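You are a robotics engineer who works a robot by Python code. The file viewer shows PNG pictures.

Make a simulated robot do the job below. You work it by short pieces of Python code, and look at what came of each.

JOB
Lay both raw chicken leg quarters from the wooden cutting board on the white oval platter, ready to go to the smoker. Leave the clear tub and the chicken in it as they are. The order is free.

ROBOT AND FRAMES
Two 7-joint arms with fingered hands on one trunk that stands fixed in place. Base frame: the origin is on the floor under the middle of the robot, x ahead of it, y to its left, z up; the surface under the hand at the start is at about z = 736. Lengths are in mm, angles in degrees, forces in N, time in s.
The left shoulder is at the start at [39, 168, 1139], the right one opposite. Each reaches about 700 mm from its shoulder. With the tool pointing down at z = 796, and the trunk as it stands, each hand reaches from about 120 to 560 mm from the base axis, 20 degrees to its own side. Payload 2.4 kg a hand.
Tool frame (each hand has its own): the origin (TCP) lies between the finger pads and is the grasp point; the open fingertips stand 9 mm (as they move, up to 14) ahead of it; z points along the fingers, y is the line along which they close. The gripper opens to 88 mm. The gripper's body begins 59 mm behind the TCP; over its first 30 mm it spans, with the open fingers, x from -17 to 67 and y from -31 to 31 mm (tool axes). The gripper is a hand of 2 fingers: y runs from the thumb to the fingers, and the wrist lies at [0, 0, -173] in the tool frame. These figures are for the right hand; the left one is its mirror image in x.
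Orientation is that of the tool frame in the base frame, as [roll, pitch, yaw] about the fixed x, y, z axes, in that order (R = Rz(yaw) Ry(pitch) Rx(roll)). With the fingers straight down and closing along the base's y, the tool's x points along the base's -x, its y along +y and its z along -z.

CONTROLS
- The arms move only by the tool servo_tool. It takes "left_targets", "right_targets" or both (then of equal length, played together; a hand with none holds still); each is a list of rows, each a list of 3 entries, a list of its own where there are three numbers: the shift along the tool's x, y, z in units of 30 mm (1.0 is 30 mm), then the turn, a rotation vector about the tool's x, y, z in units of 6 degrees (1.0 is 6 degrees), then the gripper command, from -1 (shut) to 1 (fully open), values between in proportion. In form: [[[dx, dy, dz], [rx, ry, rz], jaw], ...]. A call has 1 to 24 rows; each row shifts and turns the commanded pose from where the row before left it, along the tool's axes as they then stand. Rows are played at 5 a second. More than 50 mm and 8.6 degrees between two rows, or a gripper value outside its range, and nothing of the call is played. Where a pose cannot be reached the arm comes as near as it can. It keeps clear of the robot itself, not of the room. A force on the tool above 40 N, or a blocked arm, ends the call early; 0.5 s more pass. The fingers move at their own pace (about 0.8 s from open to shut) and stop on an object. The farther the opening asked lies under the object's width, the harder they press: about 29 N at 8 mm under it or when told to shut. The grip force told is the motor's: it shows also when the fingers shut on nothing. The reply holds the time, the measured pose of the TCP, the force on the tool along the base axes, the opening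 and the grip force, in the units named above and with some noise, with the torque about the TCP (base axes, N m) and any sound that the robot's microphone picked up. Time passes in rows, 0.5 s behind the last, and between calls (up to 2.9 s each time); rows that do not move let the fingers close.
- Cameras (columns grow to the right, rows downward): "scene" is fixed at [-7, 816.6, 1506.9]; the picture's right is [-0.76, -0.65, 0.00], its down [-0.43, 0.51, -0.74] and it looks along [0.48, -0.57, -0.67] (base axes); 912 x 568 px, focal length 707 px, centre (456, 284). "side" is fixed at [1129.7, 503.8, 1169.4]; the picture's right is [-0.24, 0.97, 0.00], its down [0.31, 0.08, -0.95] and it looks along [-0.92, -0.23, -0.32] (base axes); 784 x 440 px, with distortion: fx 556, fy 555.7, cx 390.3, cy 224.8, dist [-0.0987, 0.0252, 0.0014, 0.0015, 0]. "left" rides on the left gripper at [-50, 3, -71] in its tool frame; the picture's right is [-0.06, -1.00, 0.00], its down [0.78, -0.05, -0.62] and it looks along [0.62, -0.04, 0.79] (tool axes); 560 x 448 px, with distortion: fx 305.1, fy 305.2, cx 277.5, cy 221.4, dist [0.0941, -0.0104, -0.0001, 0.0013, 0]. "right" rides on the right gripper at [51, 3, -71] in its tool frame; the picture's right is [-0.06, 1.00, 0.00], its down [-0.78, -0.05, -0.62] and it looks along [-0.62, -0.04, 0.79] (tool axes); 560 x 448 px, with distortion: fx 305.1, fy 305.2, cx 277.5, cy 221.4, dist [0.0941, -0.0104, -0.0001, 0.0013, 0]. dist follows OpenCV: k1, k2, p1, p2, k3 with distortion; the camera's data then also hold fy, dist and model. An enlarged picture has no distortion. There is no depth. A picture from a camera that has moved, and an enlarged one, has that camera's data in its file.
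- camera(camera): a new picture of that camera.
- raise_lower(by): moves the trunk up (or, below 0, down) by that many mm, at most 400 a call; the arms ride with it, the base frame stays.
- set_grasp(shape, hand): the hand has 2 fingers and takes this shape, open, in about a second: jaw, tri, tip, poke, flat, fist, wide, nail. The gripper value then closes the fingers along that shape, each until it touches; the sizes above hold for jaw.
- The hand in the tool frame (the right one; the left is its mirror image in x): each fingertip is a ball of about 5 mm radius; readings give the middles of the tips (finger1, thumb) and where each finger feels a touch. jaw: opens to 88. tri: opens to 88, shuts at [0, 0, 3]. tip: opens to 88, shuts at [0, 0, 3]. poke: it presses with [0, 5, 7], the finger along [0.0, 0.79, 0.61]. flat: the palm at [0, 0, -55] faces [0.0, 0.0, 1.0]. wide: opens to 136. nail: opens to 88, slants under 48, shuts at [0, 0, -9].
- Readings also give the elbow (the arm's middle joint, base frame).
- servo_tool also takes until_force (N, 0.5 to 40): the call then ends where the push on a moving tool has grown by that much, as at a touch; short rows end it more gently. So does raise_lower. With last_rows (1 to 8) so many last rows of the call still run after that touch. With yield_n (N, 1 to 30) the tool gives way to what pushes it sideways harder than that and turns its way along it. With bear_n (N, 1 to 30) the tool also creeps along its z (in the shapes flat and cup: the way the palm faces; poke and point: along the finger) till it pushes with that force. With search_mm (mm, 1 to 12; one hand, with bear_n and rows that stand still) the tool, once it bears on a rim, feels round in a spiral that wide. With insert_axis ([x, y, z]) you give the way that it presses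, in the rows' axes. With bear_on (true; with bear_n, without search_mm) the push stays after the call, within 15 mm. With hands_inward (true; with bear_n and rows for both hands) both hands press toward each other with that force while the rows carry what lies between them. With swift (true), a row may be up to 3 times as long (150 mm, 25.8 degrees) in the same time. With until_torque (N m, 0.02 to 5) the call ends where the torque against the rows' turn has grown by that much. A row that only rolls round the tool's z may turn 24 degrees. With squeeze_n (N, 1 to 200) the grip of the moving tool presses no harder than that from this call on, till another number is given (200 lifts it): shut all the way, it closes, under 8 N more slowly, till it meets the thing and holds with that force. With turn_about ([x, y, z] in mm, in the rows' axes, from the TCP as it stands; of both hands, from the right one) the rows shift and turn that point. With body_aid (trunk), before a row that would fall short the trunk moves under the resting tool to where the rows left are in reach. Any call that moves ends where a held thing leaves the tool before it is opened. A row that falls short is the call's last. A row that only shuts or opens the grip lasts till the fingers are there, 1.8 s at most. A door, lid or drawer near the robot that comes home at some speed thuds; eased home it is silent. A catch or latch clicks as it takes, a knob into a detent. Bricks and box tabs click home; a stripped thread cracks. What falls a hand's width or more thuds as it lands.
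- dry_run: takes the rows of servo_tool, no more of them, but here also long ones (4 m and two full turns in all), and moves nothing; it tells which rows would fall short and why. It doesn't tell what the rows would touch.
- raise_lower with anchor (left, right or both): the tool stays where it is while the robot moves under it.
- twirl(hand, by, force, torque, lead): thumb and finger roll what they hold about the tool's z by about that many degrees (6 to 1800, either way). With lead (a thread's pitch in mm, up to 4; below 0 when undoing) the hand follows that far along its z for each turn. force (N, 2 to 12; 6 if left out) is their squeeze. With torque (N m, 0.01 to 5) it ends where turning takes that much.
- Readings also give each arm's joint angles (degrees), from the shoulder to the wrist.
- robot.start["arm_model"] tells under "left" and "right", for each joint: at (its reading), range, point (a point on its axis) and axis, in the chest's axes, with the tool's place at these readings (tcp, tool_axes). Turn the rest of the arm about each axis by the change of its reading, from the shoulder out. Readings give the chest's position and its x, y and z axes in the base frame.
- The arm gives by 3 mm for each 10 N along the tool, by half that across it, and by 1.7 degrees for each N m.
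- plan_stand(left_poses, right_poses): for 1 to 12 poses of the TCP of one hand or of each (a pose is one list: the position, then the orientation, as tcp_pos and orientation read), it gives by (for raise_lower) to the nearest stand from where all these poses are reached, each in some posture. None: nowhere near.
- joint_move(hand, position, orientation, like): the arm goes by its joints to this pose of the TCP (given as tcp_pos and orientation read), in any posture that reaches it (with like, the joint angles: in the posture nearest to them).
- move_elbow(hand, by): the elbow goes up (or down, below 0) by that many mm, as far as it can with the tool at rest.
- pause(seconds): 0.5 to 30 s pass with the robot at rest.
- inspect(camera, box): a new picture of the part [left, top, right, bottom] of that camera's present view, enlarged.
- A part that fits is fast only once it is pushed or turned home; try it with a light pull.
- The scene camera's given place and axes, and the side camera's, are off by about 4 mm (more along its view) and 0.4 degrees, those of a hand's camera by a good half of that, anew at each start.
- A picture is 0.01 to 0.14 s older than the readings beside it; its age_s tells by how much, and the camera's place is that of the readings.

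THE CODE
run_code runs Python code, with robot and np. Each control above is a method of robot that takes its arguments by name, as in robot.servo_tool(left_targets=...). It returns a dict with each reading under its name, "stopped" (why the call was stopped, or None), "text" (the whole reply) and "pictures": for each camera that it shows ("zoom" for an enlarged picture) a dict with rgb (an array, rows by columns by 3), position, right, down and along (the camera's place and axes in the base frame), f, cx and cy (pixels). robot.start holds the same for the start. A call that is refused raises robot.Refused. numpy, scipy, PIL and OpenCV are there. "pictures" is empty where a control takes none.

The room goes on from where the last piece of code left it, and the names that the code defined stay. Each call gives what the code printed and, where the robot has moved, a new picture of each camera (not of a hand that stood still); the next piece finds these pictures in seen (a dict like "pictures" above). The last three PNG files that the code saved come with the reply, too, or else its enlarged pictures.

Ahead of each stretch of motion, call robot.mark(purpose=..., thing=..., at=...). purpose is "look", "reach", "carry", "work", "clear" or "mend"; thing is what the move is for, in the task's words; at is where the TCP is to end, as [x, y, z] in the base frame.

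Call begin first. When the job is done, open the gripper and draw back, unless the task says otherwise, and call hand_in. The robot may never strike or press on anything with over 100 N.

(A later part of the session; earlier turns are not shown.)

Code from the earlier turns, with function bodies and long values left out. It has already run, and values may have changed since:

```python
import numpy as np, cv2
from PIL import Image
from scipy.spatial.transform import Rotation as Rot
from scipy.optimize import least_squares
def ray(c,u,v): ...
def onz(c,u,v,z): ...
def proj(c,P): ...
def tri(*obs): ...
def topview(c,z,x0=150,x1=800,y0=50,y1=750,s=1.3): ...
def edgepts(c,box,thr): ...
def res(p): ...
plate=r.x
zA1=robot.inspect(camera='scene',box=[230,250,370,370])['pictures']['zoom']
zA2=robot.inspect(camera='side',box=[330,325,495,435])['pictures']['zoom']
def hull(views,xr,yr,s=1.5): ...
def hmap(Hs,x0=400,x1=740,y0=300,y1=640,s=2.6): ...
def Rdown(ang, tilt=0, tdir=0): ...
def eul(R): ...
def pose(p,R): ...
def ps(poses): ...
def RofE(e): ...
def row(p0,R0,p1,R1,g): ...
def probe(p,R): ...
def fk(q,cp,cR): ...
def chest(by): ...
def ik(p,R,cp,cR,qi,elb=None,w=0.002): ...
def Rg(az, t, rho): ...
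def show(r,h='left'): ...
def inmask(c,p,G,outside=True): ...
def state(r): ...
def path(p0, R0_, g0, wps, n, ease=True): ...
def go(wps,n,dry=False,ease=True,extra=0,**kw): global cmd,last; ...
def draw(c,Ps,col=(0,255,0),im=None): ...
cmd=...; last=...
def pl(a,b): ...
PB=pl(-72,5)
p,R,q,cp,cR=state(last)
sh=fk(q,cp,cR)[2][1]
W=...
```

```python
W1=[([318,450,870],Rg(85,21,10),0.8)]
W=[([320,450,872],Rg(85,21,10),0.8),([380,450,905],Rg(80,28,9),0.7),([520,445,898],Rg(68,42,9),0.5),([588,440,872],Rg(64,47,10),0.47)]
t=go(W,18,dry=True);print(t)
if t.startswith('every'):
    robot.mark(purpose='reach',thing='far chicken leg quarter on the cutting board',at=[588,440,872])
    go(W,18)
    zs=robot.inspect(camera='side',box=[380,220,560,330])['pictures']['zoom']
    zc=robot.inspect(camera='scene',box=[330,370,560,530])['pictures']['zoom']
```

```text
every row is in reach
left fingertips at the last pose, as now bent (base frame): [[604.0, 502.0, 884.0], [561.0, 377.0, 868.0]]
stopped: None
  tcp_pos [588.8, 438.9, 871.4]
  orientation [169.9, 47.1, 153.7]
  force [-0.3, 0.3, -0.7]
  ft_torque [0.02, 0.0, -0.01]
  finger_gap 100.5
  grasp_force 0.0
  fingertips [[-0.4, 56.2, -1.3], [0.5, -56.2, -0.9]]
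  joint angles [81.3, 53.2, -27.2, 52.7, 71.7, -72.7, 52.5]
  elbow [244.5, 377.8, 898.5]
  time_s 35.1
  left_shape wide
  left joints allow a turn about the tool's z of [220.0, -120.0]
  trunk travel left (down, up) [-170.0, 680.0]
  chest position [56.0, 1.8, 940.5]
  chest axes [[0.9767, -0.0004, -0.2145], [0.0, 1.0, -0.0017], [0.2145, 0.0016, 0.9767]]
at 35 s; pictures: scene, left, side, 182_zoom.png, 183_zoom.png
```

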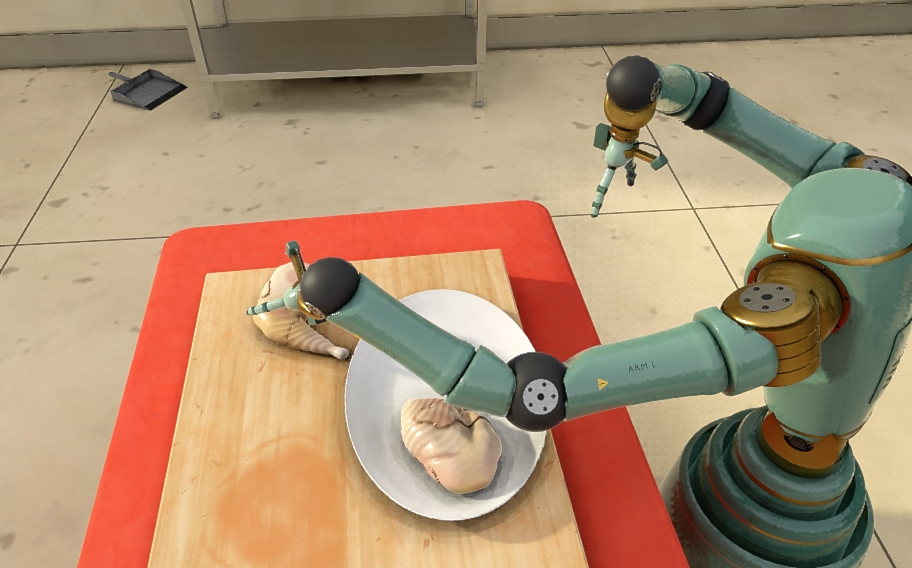

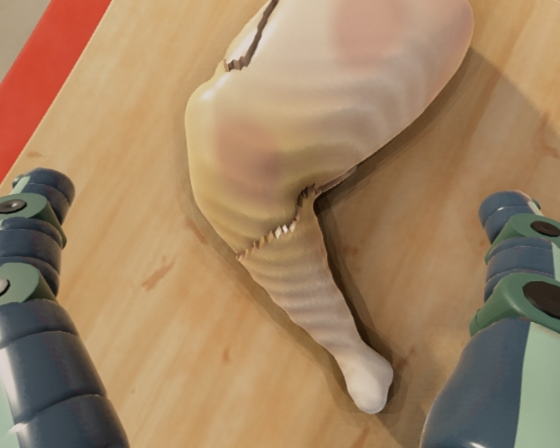

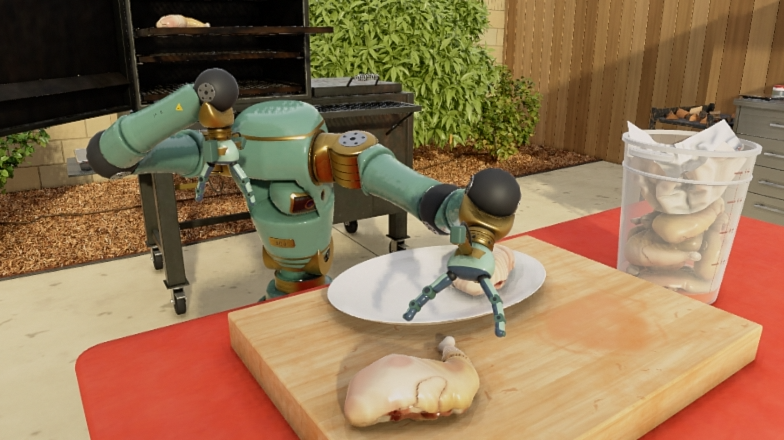

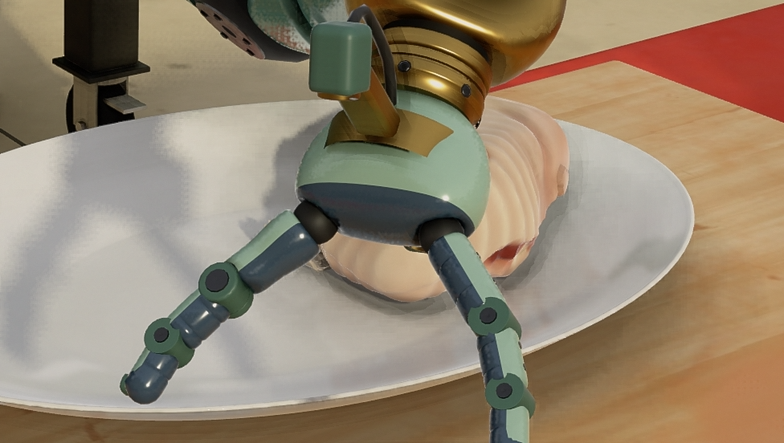

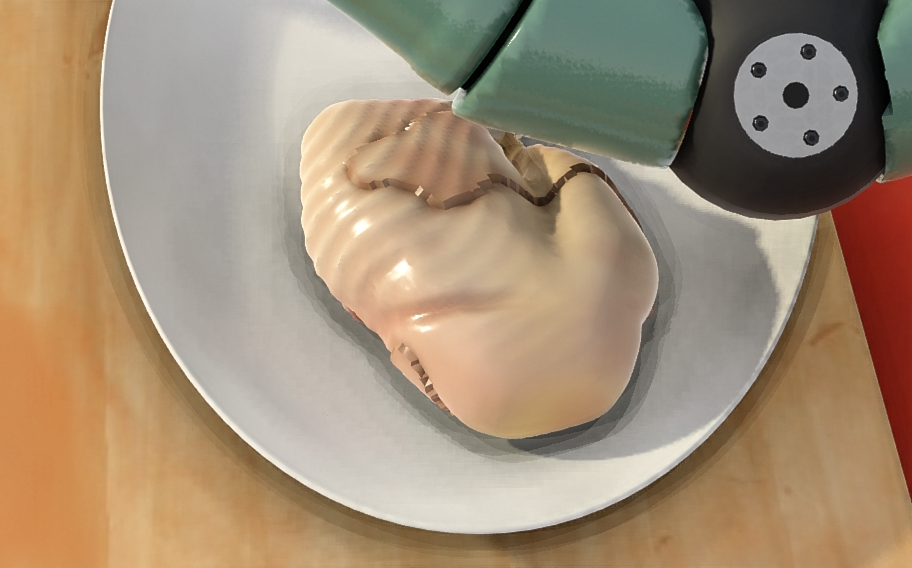

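```python
L3=seen['left']
p,R,q,cp,cR=state(last)
def ik3(p,R,cp,cR,qi,q3):
    def f(q):
        pp,RR,pts=fk(q,cp,cR)
        return list(pp-p)+list(Rot.from_matrix(RR.T@R).as_rotvec(degrees=True)*3)+[q[2]-q3]
    r=least_squares(f,qi);pts=fk(r.x,cp,cR)[2];return r.x.round(1),pts[3].round(),pts[5].round(),round(float(np.linalg.norm(pts[5]-pts[1])))
off=p-fk(q,cp,cR)[0];print('model offset',off, fk(q,cp,cR)[2][3])
GA=np.array([620,436,815.]);RA=Rg(62,48,11)
for q3 in (-27,-50,-80): print(ik3(GA-off,RA,cp,cR,q,q3))
print('knuckle',tri((zA1,655,490),(zA2,530,68),(L3,368,385)),'flap',tri((zA1,313,150),(zA2,408,260)), 'notch',tri((zA1,455,318),(L3,308,192)))
tv=topview(L3,820,500,720,320,540,4)
fing=[(56,-1),(51,-19),(39,-38),(20,-59)]
for sgn in (1,-1):
    for y,z in fing:
        P=GA+RA@[0,sgn*y,z];print(P.round(),end=' ');cv2.circle(tv,(int((540-P[1])*4),int((720-P[0])*4)),24,(255,0,0),2)
    print()
cv2.circle(tv,(int((540-411)*4),int((720-636)*4)),8,(0,255,0),2)
Image.fromarray(tv).save('t1.png')
Image.fromarray(topview(seen['scene'],820,190,540,220,570,2.5)).save('t2.png')
```

```text
model offset [ 4.50019994  1.84457378 -1.63584001] [241.89298108 376.56997487 898.47062986]
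(array([ 82.1,  45.2, -27. ,  36.5,  71.3, -64.2,  40.5]), array([268., 351., 891.]), array([489., 464., 930.]), 511)
(array([ 87.5,  49.9, -50. ,  36.5,  89.5, -57.9,  41.7]), array([261., 361., 906.]), array([489., 464., 930.]), 511)
(array([ 97.6,  52.8, -80. ,  36.5, 112.5, -50.6,  39.9]), array([257., 367., 927.]), array([489., 464., 930.]), 511)
knuckle (array([518.2, 426.5, 807.5]), [2.1, 0.7, 1.9]) flap (array([673.3, 417.7, 839.9]), [0.8, 0.8]) notch (array([603.9, 425.4, 819. ]), [1.0, 1.0])
[638. 488. 823.] [623. 487. 834.] [605. 479. 845.] [583. 465. 856.] 
[600. 384. 809.] [589. 392. 821.] [579. 406. 835.] [570. 428. 851.]
at 35 s; pictures: t1.png, t2.png
```

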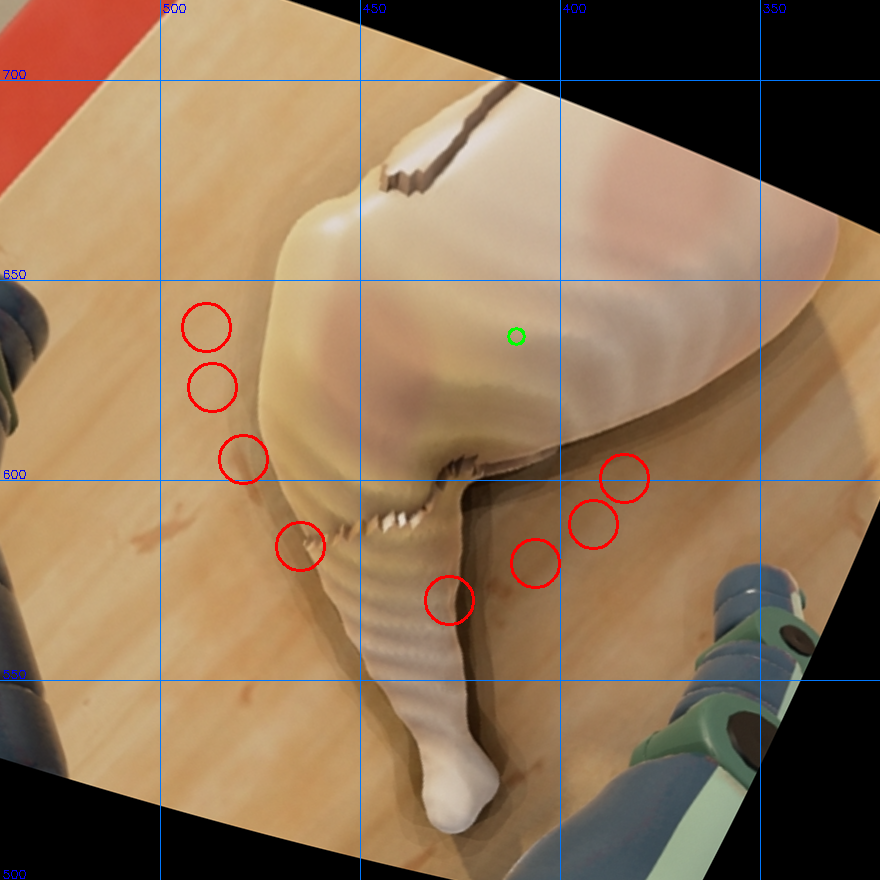

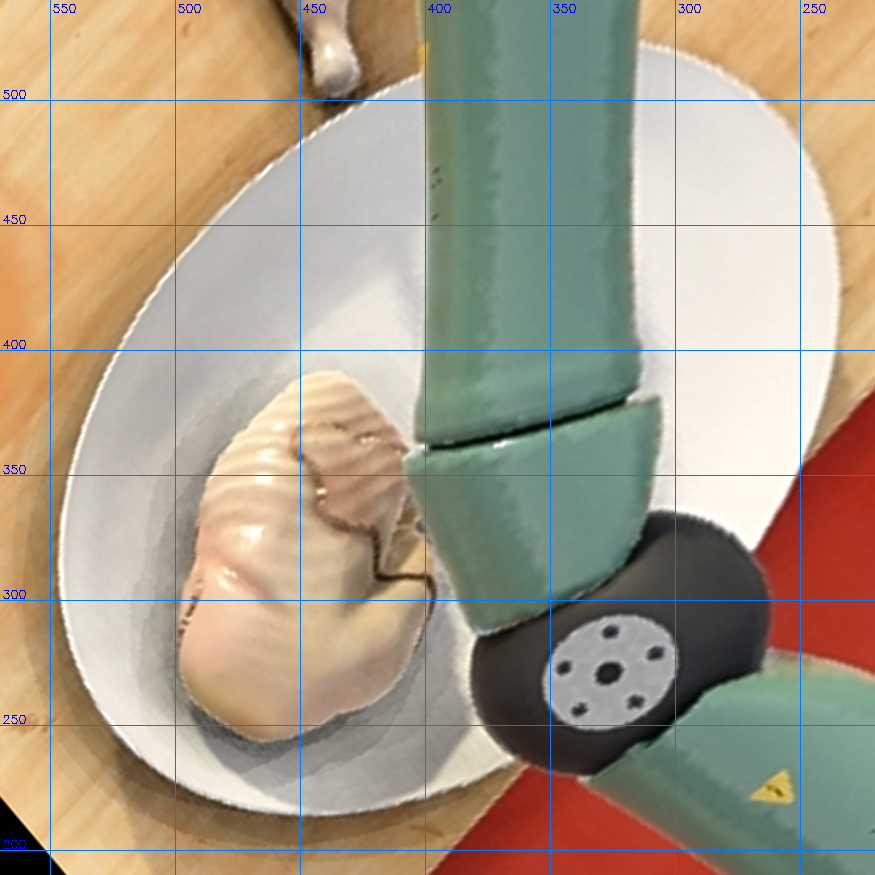

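```python
GA=np.array([621.5,435,812.5]);RA=Rg(62,48,11)
robot.mark(purpose='reach',thing='far chicken leg quarter on the cutting board',at=list(map(float,GA)))
r=robot.move_elbow(hand='left',by=70);last=r;show(r)
W=[([607,436,846],Rg(63,47.5,10.5),0.47),(GA,RA,0.47)]
t=go(W,9,dry=True);print(t)
if t.startswith('every') and r['left_elbow'][2]>930:
    go(W,9,until_force=6)
    zs=robot.inspect(camera='side',box=[330,280,560,435])['pictures']['zoom']
    zc=robot.inspect(camera='scene',box=[220,240,400,380])['pictures']['zoom']
```

```text
stopped: None
  tcp_pos [589.0, 439.2, 871.6]
  orientation [169.9, 47.1, 153.7]
  force [0.2, 0.1, 0.1]
  ft_torque [0.01, 0.05, -0.03]
  finger_gap 100.5
  grasp_force 0.0
  fingertips [[-0.4, 56.2, -1.3], [0.5, -56.2, -0.9]]
  joint angles [112.0, 62.4, -96.2, 52.3, 113.7, -51.3, 50.9]
  elbow [219.3, 394.2, 965.7]
  time_s 37.0
  left_shape wide
  trunk travel left (down, up) [-170.0, 680.0]
  chest position [56.0, 1.1, 947.3]
  chest axes [[0.9779, -0.0003, -0.2092], [0.0, 1.0, -0.0018], [0.2092, 0.0017, 0.9779]]
every row is in reach
left fingertips at the last pose, as now bent (base frame): [[640.0, 486.0, 820.0], [602.0, 381.0, 805.0]]
stopped: None
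  tcp_pos [621.7, 434.1, 811.5]
  orientation [169.1, 47.9, 152.1]
  force [-0.6, -0.2, -0.1]
  ft_torque [0.0, 0.0, 0.02]
  finger_gap 100.5
  grasp_force 0.0
  fingertips [[-0.4, 56.2, -1.3], [0.5, -56.2, -0.9]]
  joint angles [99.8, 51.9, -89.6, 34.9, 121.1, -47.8, 37.4]
  elbow [258.7, 365.9, 935.9]
  time_s 41.0
  left_shape wide
  left joints allow a turn about the tool's z of [210.0, -140.0]
  trunk travel left (down, up) [-176.0, 674.0]
  chest position [56.0, 1.0, 947.3]
  chest axes [[0.9779, -0.0004, -0.2092], [0.0, 1.0, -0.0017], [0.2092, 0.0017, 0.9779]]
at 41 s; pictures: scene, left, side, 188_zoom.png, 189_zoom.png
```

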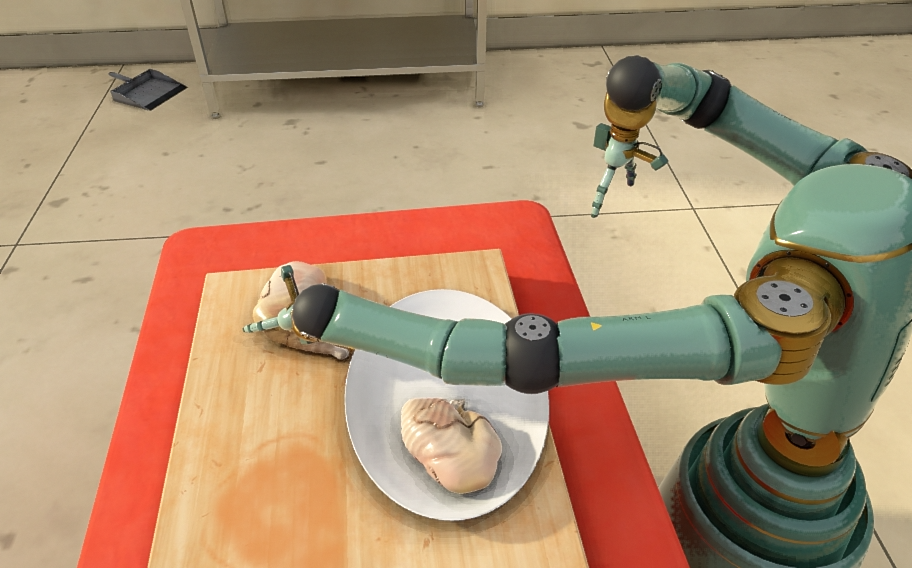

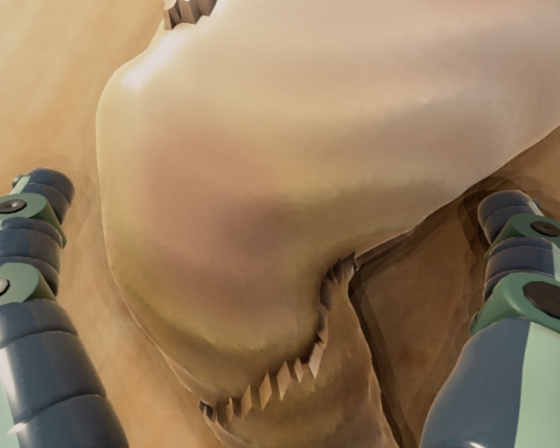

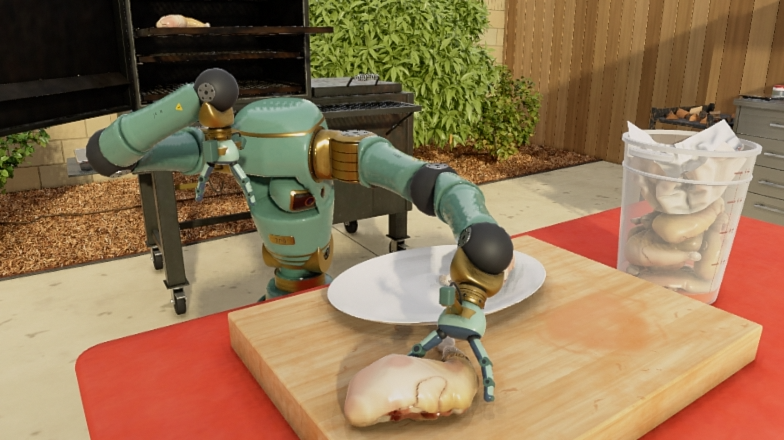

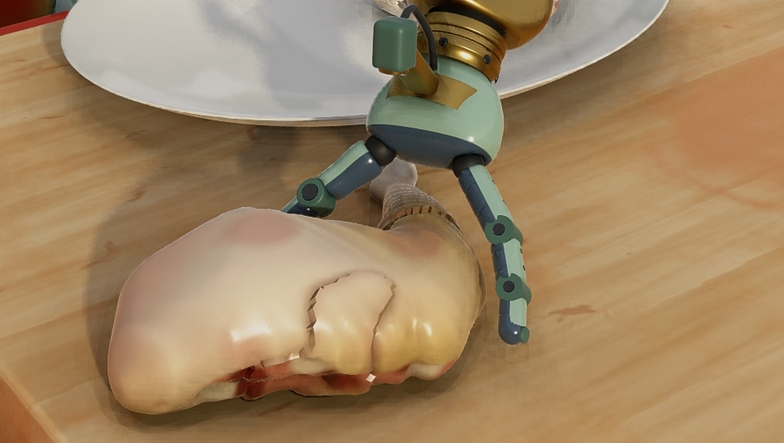

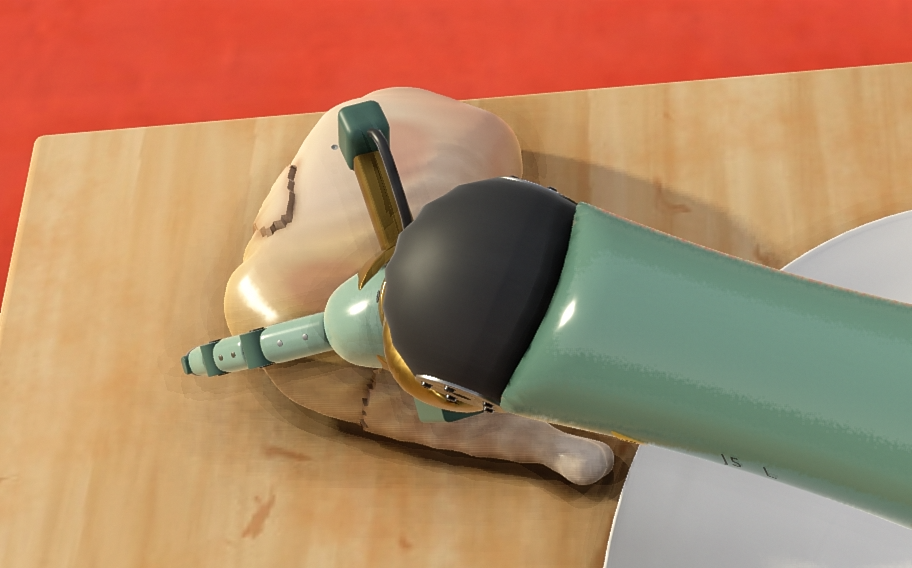

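```python
rows=[[[0,0,0],[0,0,0],g] for g in (0.2,-0.1,-0.35,-0.5,-0.5,-0.5)]
r=robot.servo_tool(left_targets=rows,squeeze_n=20);last=r;show(r);cmd[2]=-0.5
zs=robot.inspect(camera='side',box=[330,280,560,435])['pictures']['zoom']
zc=robot.inspect(camera='scene',box=[220,240,400,380])['pictures']['zoom']
```

```text
stopped: None
  tcp_pos [621.2, 434.2, 812.2]
  orientation [169.1, 47.9, 152.1]
  force [-0.6, -0.2, 0.0]
  ft_torque [-0.01, 0.03, 0.01]
  finger_gap 35.5
  grasp_force 5.2
  fingertips [[0.2, 21.4, 2.7], [-0.7, -23.7, 3.3]]
  joint angles [99.8, 51.9, -89.6, 35.0, 121.1, -47.7, 37.5]
  elbow [258.7, 365.9, 935.9]
  time_s 43.8
  left_mean force [0.08, 0.22, 0.0]
  left_shape wide
  left joints allow a turn about the tool's z of [210.0, -140.0]
  trunk travel left (down, up) [-176.0, 674.0]
  chest position [56.4, 1.2, 947.2]
  chest axes [[0.9778, -0.0005, -0.2097], [0.0001, 1.0, -0.0019], [0.2097, 0.0018, 0.9778]]
at 44 s; pictures: scene, left, side, 192_zoom.png, 193_zoom.png
```

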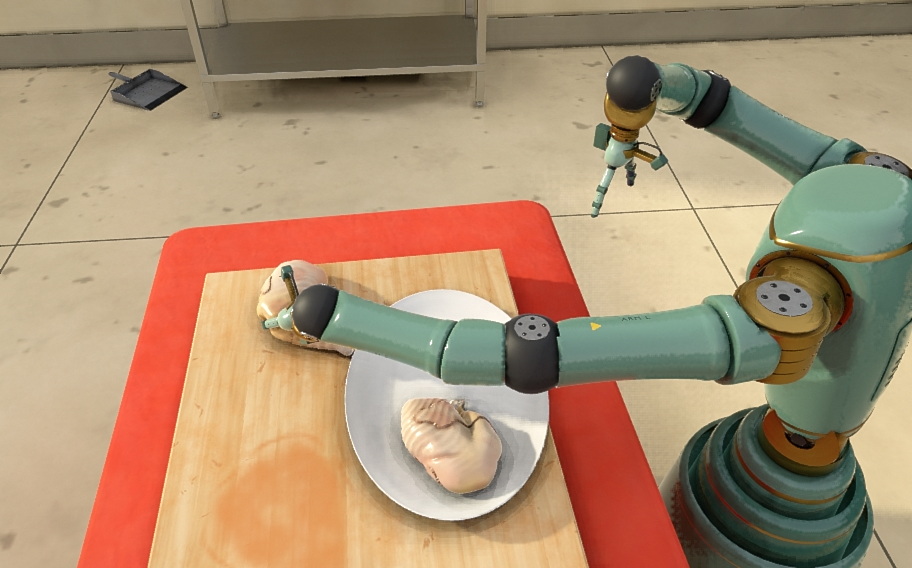

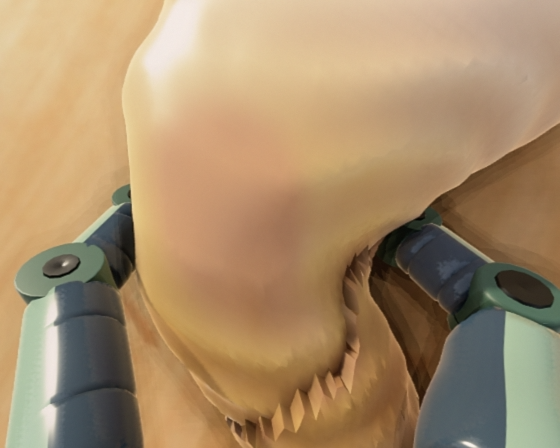

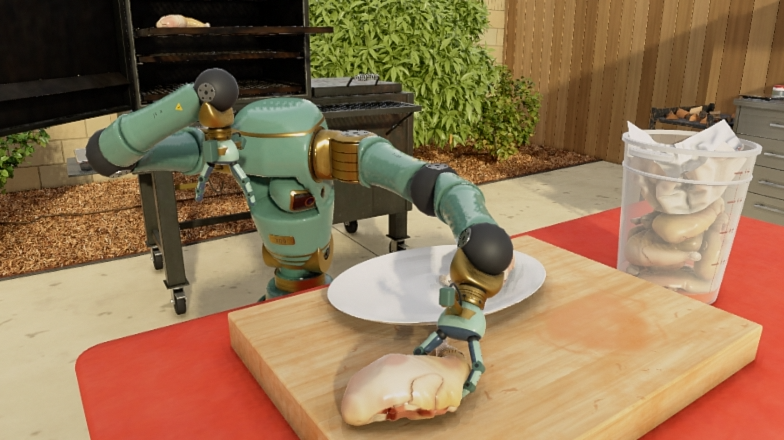

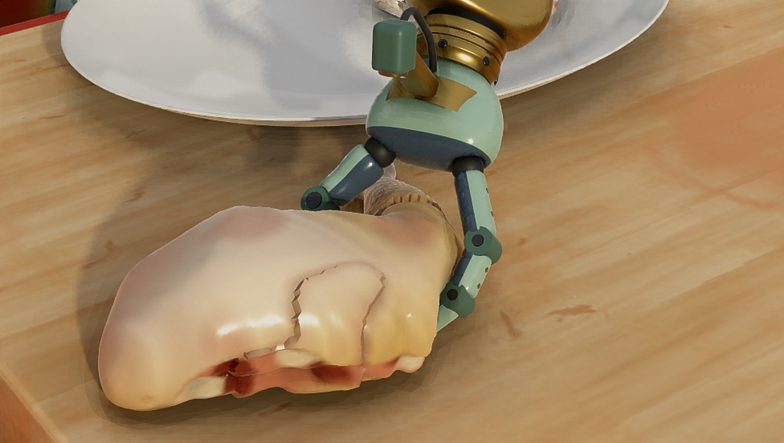

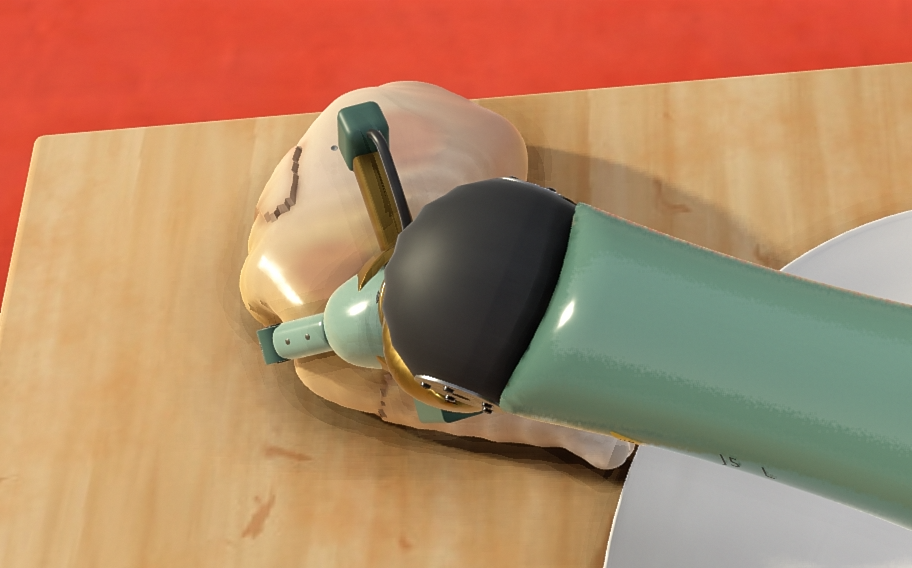

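```python
def ab(P):
    th=plate[4];d=np.array(P[:2])-plate[:2];a=d@[np.cos(th),np.sin(th)];b=d@[-np.sin(th),np.cos(th)]
    return round(a),round(b),round(float(np.hypot(a/plate[2],b/plate[3])),3)
for u,v in [(610,455),(632,450),(625,466)]:
    for z in (805,815): P=onz(zc,u,v,z);print(P.round(),ab(P))
zk=robot.inspect(camera='scene',box=[310,325,380,380])['pictures']['zoom']
zk2=robot.inspect(camera='side',box=[400,305,490,375])['pictures']['zoom']
```

```text
[517. 420. 805.] (88, 126, 1.128)
[509. 426. 815.] (79, 124, 1.096)
[513. 414. 805.] (90, 118, 1.081)
[505. 420. 815.] (81, 117, 1.048)
[509. 420. 805.] (83, 120, 1.078)
[502. 426. 815.] (74, 119, 1.047)
at 44 s; pictures: 195_zoom.png, 196_zoom.png
```

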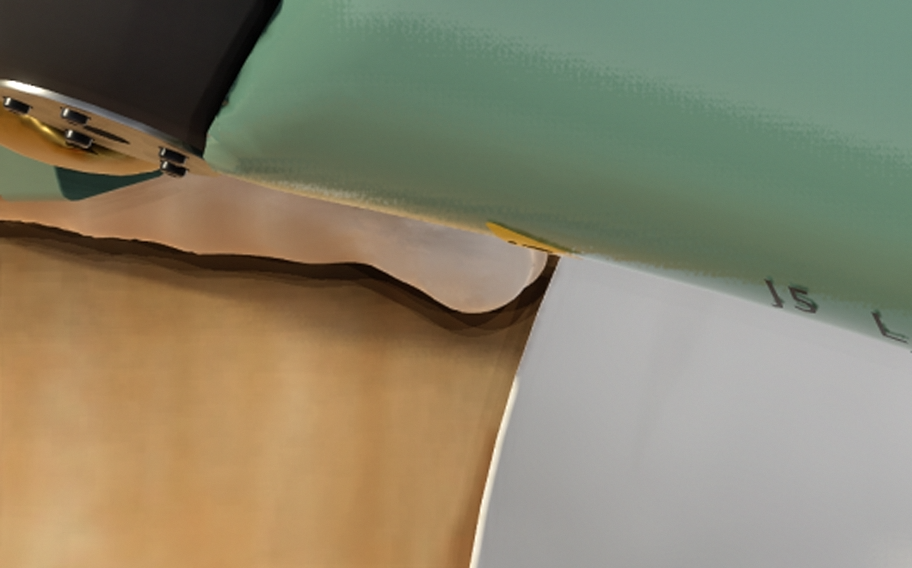

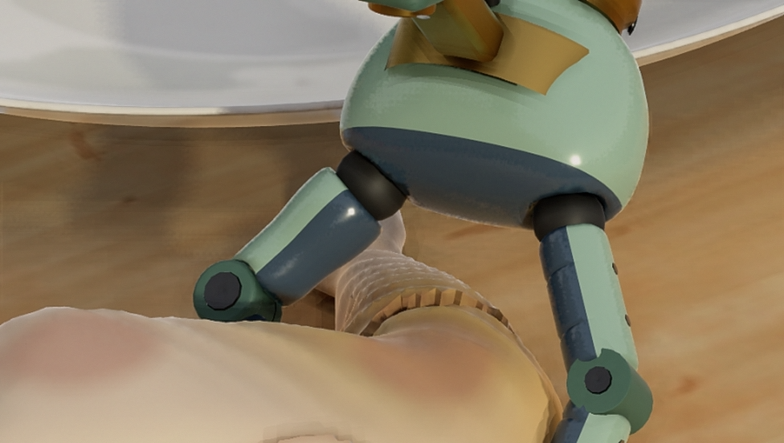

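```python
r=robot.servo_tool(left_targets=[[[0,0,0],[0,0,0],-0.78]]*2,squeeze_n=16);last=r;cmd[2]=-0.78
print(r['left_finger_gap'],r['left_grasp_force'],r['left_fingertips'],r['stopped'])
W=[([622,435,852],Rg(62,49.5,11),-0.78),([615,432,900],Rg(63,52,11),-0.78)]
t=go(W,10,dry=True);print(t)
if t.startswith('every') and r['stopped'] is None:
    robot.mark(purpose='carry',thing='far chicken leg quarter to the white platter',at=[420,350,835])
    go(W,10)
    zs=robot.inspect(camera='side',box=[300,220,580,435])['pictures']['zoom']
    zc=robot.inspect(camera='scene',box=[190,190,410,380])['pictures']['zoom']
```

```text
29.9 15.8 [[0.0, 18.4, 2.9], [0.1, -20.6, 1.9]] None
every row is in reach
left fingertips at the last pose, as now bent (base frame): [[623.0, 447.0, 899.0], [610.0, 410.0, 895.0]]
stopped: None
  tcp_pos [614.7, 430.8, 901.6]
  orientation [169.2, 52.0, 152.9]
  force [0.3, 0.7, -4.3]
  ft_torque [0.09, 0.07, 0.01]
  finger_gap 27.8
  grasp_force 15.5
  fingertips [[0.1, 16.9, 3.1], [-0.3, -19.8, 2.0]]
  joint angles [112.5, 56.6, -89.6, 43.9, 113.6, -53.2, 48.5]
  elbow [244.2, 377.6, 966.0]
  time_s 47.3
  left_shape wide
  left joints allow a turn about the tool's z of [220.0, -130.0]
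  trunk travel left (down, up) [-169.0, 681.0]
  chest position [58.2, 3.2, 939.0]
  chest axes [[0.9762, -0.0004, -0.2171], [0.0, 1.0, -0.002], [0.2171, 0.002, 0.9762]]
at 47 s; pictures: scene, left, side, 200_zoom.png, 201_zoom.png
```

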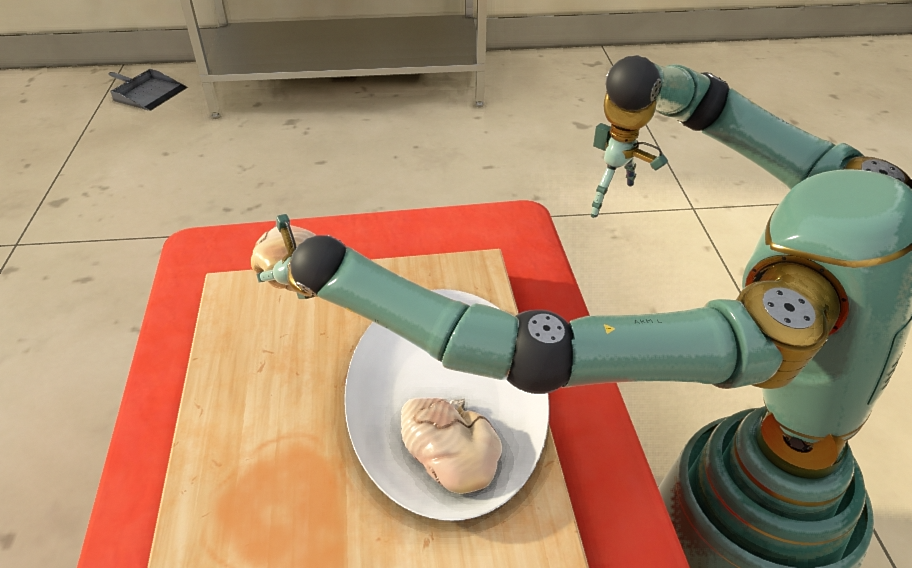

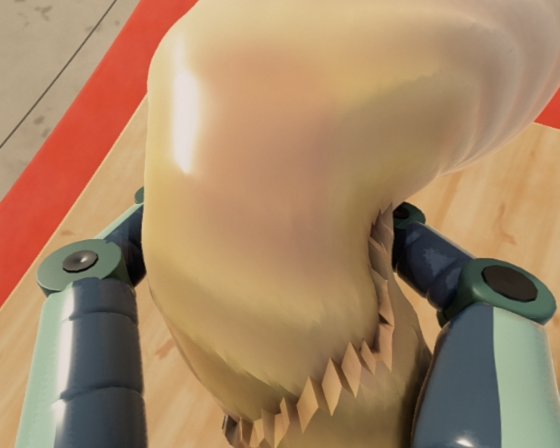

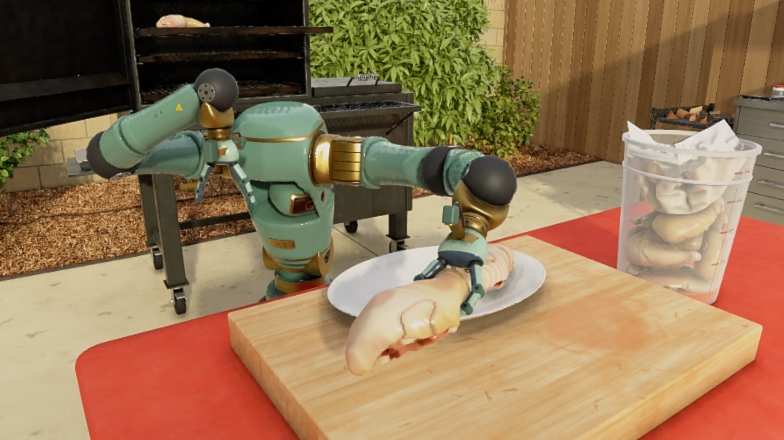

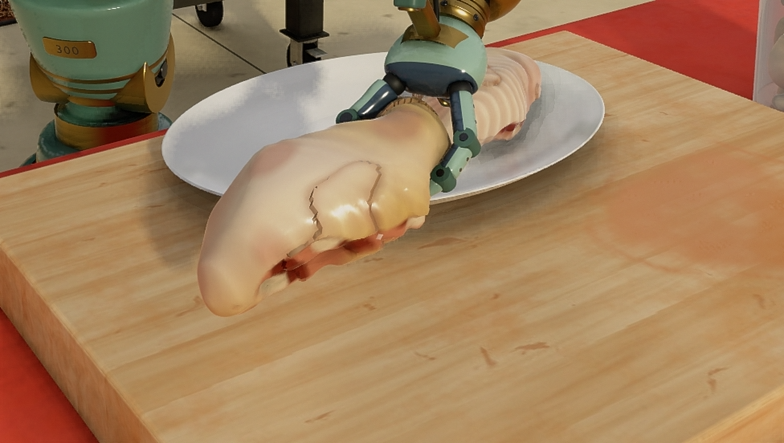

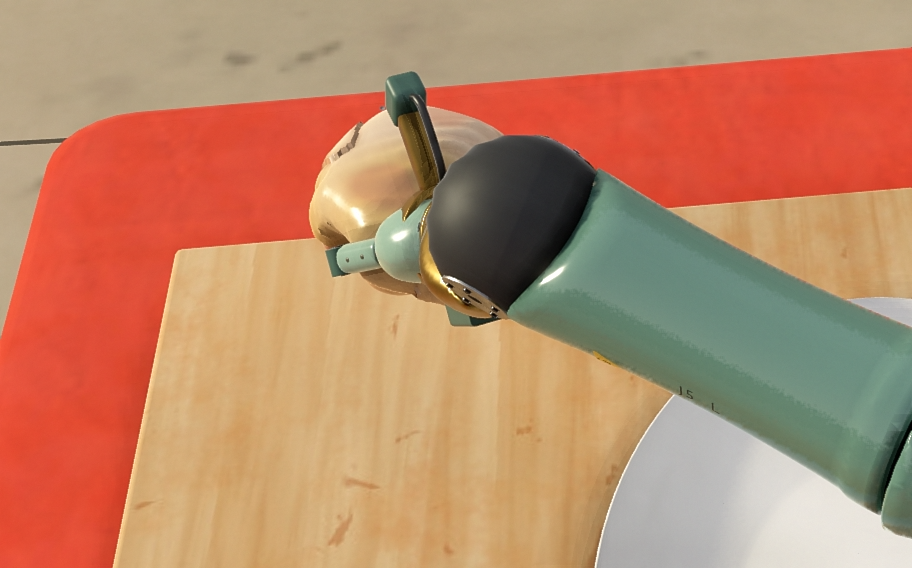

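```python
o,d=ray(zs,225,315);print([(o+d*(x-o[0])/d[0]).round() for x in (670,690,710)])
print('flap',tri((zs,316,187),(zc,360,125)))
sc=seen['scene'];zb=robot.inspect(camera='scene',box=[380,375,520,505])['pictures']['zoom']
tv=topview(sc,820,190,540,220,570,2.5)
im=tv.astype(int);m=((im[...,0]-im[...,2]>28)&(im[...,0]>120)).astype(np.uint8)
yy,xx=np.mgrid[:m.shape[0],:m.shape[1]];X=540-yy/2.5;Y=570-xx/2.5
th=plate[4];A_=(X-plate[0])*np.cos(th)+(Y-plate[1])*np.sin(th);B_=-(X-plate[0])*np.sin(th)+(Y-plate[1])*np.cos(th)
E=np.hypot(A_/plate[2],B_/plate[3]);m[E>0.93]=0
m=cv2.morphologyEx(m,cv2.MORPH_CLOSE,np.ones((9,9),np.uint8));cs,_=cv2.findContours(m,cv2.RETR_EXTERNAL,cv2.CHAIN_APPROX_NONE);cB=max(cs,key=cv2.contourArea)[::6,0]
Bo=np.stack([540-cB[:,1]/2.5,570-cB[:,0]/2.5],1);Bo=np.vstack([Bo,[[340,385],[330,385],[350,390]]])
Ao=np.array([(603,417),(612,385),(625,357),(645,337),(667,332),(702,344),(712,368),(697,406),(677,441),(664,461),(620,470),(590,462),(560,447),(533,429),(515,426),(510,415),(526,409),(545,417),(575,418)],float)-[621,434]
Ad=np.vstack([np.linspace(Ao[i],Ao[(i+1)%len(Ao)],5) for i in range(len(Ao))])
def place(dl,c):
    a=np.radians(dl);return Ad@np.array([[np.cos(a),np.sin(a)],[-np.sin(a),np.cos(a)]])+c
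def score(dl,c):
    P=place(dl,c);d=P-plate[:2];e=np.hypot((d@[np.cos(th),np.sin(th)])/plate[2],(d@[-np.sin(th),np.cos(th)])/plate[3])
    return e.max(),np.linalg.norm(P[:,None]-Bo[None],axis=2).min()
for dl in (-15,0,10,20,30,45):
    best=min(((score(dl,[x,y])[0],x,y) for x in range(360,470,4) for y in range(300,400,4) if score(dl,[x,y])[1]>10 and x-y>20))
    print(dl,best,score(dl,best[1:]))
    if dl in (0,20):
        P=place(dl,best[1:]);cv2.polylines(tv,[np.stack([(570-P[:,1])*2.5,(540-P[:,0])*2.5],1).astype(np.int32)],True,(255,0,0) if dl else (0,160,0),2)
cv2.polylines(tv,[cB],True,(0,0,255),1)
Image.fromarray(tv).save('t1.png');Image.fromarray(zb['rgb']).save('a.png')
```

```text
[array([670., 356., 846.]), array([690., 363., 860.]), array([710., 369., 874.])]
flap (array([670.9, 403.8, 922.7]), [1.5, 1.5])
-15 (np.float64(1.046353815698385), 404, 348) (np.float64(1.046353815698385), np.float64(11.280169685577915))
0 (np.float64(0.9481504892541692), 392, 356) (np.float64(0.9481504892541692), np.float64(10.35917467755033))
10 (np.float64(0.9214108885071652), 388, 356) (np.float64(0.9214108885071652), np.float64(12.09322159784788))
20 (np.float64(0.9194241132105224), 392, 364) (np.float64(0.9194241132105224), np.float64(10.805232692923223))
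30 (np.float64(0.9332375325567037), 392, 368) (np.float64(0.9332375325567037), np.float64(10.225571863424507))
45 (np.float64(0.9730518115968698), 392, 368) (np.float64(0.9730518115968698), np.float64(12.589876197672432))
Traceback (most recent call last):
  File "code33", line 24, in <module>
    cv2.polylines(tv,[cB],True,(0,0,255),1)
    ~~~~~~~~~~~~~^^^^^^^^^^^^^^^^^^^^^^^^^^
cv2.error: OpenCV(4.12.0) /io/opencv/modules/imgproc/src/drawing.cpp:2458: error: (-215:Assertion failed) p.checkVector(2, CV_32S) >= 0 in function 'polylines'
at 47 s; pictures: 203_zoom.png
```

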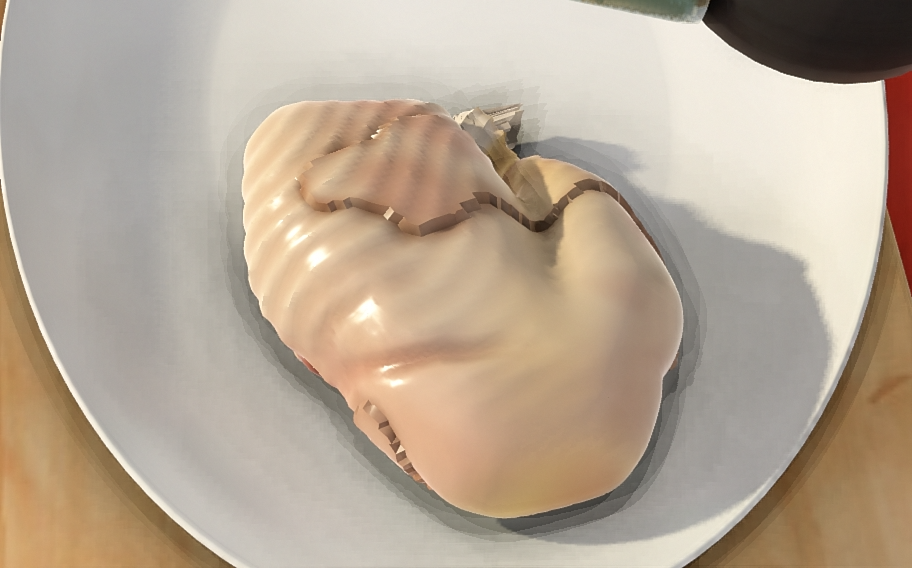

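```python
tv=topview(sc,820,190,540,220,570,2.5)
def px(P): return np.ascontiguousarray(np.stack([(570-P[:,1])*2.5,(540-P[:,0])*2.5],1).astype(np.int32))
cv2.polylines(tv,[px(Bo[:-3])],True,(0,0,255),1)
for dl,c,col in ((10,(390,357),(0,160,0)),(20,(392,364),(255,0,0))):
    cv2.polylines(tv,[px(place(dl,c))],True,col,2)
t_=np.linspace(0,2*np.pi,90);cv2.polylines(tv,[px(np.array([pl(plate[2]*np.cos(a),plate[3]*np.sin(a)) for a in t_]))],True,(0,0,0),1)
Image.fromarray(tv).save('t1.png')
print(onz(zb,520,108,808),onz(zb,470,112,815))
```

```text
[344.68005987 383.29837071 808.        ] [351.03680094 397.84575782 815.        ]
at 47 s; pictures: t1.png
```

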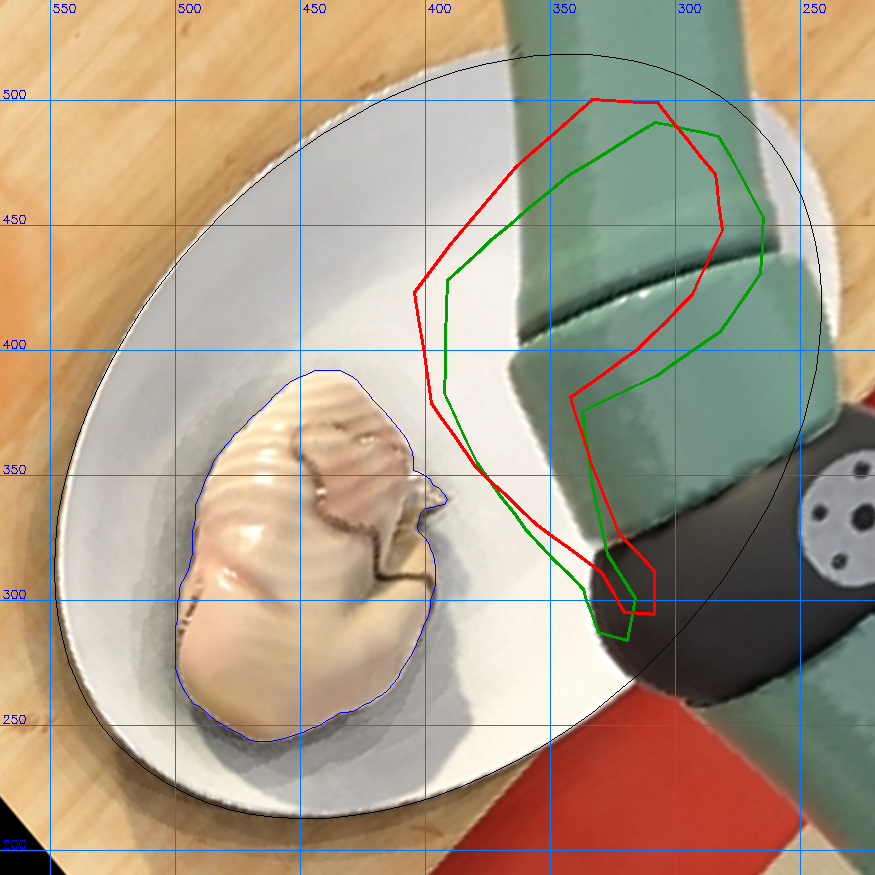

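```python
p,R,q,cp,cR=state(last)
PA=np.array([392,361.])
W=[([560,410,908],Rg(67,52,10),-0.78),([460,378,904],Rg(73,52,9),-0.78),([PA[0],PA[1],886],Rg(77,51,8),-0.78)]
print(go(W,16,dry=True))
qq=q.copy()
for w in W+[([PA[0],PA[1],822],Rg(78,48,8),-1)]:
    o=ik(np.array(w[0],float),w[1],cp,cR,qq);qq=o[0];print(o,'| low elbow:',ik3(np.array(w[0],float),w[1],cp,cR,qq,-35)[:2])
```

```text
every row is in reach
left fingertips at the last pose, as now bent (base frame): [[396.0, 377.0, 884.0], [391.0, 340.0, 881.0]]
(array([116.3,  72.4, -92. ,  75. ,  99.2, -49.9,  72.3]), 0.0, array([180., 419., 961.]), 446) | low elbow: (array([ 78.2,  65.3, -35. ,  75. ,  79.1, -66.2,  72. ]), array([200., 408., 904.]))
(array([118.3,  93. , -89.4, 110.6,  82.8, -54.5,  98. ]), 0.0, array([ 87., 441., 939.]), 342) | low elbow: (array([ 60.1,  95.6, -35. , 110.6,  85.6, -49.5,  98.6]), array([ 82., 440., 959.]))
(array([118.4, 106.5, -88.6, 128.6,  78.3, -57.7, 106.8]), 0.0, array([ 26., 436., 922.]), 276) | low elbow: (array([ 30.2, 136.5, -36.7, 128.5,  96.8,  -6.3, 111.1]), array([  39.,  367., 1118.]))
(array([113.6, 107.3, -98.6, 129.9,  67.6, -49.4, 111.7]), 0.0, array([ 22., 435., 921.]), 271) | low elbow: (array([ 12.8, 137.4, -37.2, 129.8, -30.2, -10.9, 237.7]), array([  95.,  364., 1123.]))
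at 47 s; pictures: scene, side
```

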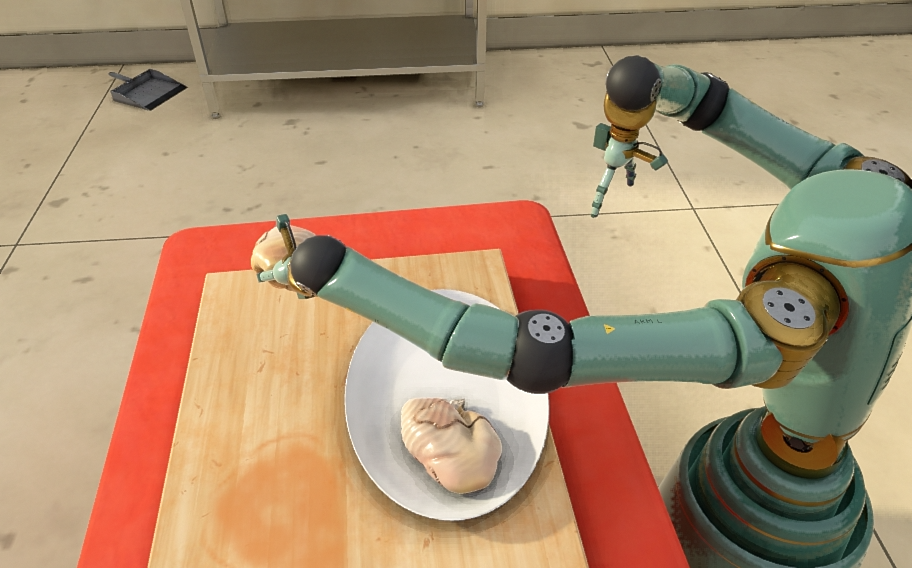

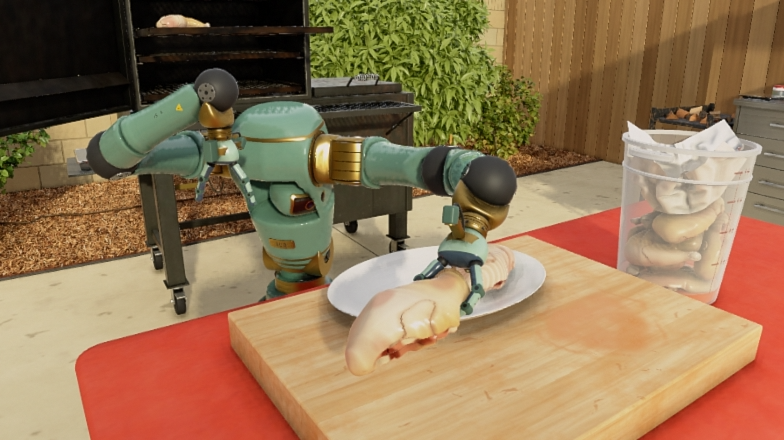

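```python
robot.mark(purpose='carry',thing='far chicken leg quarter to the white platter',at=[392,361,886])
go(W,16)
zs=robot.inspect(camera='side',box=[310,170,570,340])['pictures']['zoom']
zc=robot.inspect(camera='scene',box=[320,260,580,450])['pictures']['zoom']
```

```text
stopped: None
  tcp_pos [393.8, 362.1, 884.0]
  orientation [171.9, 51.1, 166.7]
  force [-0.8, 0.3, -4.0]
  ft_torque [0.1, 0.08, -0.03]
  finger_gap 26.2
  grasp_force 16.2
  fingertips [[0.3, 15.6, 2.8], [1.0, -18.9, 1.7]]
  joint angles [118.6, 106.6, -87.2, 128.5, 79.6, -58.3, 106.1]
  elbow [27.3, 429.9, 916.5]
  time_s 51.8
  left_shape wide
  left joints allow a turn about the tool's z of [280.0, -60.0]
  trunk travel left (down, up) [-169.0, 681.0]
  chest position [57.8, 2.1, 934.2]
  chest axes [[0.9755, -0.0004, -0.2202], [0.0, 1.0, -0.002], [0.2202, 0.0019, 0.9755]]
at 52 s; pictures: scene, left, side, 207_zoom.png, 208_zoom.png
```

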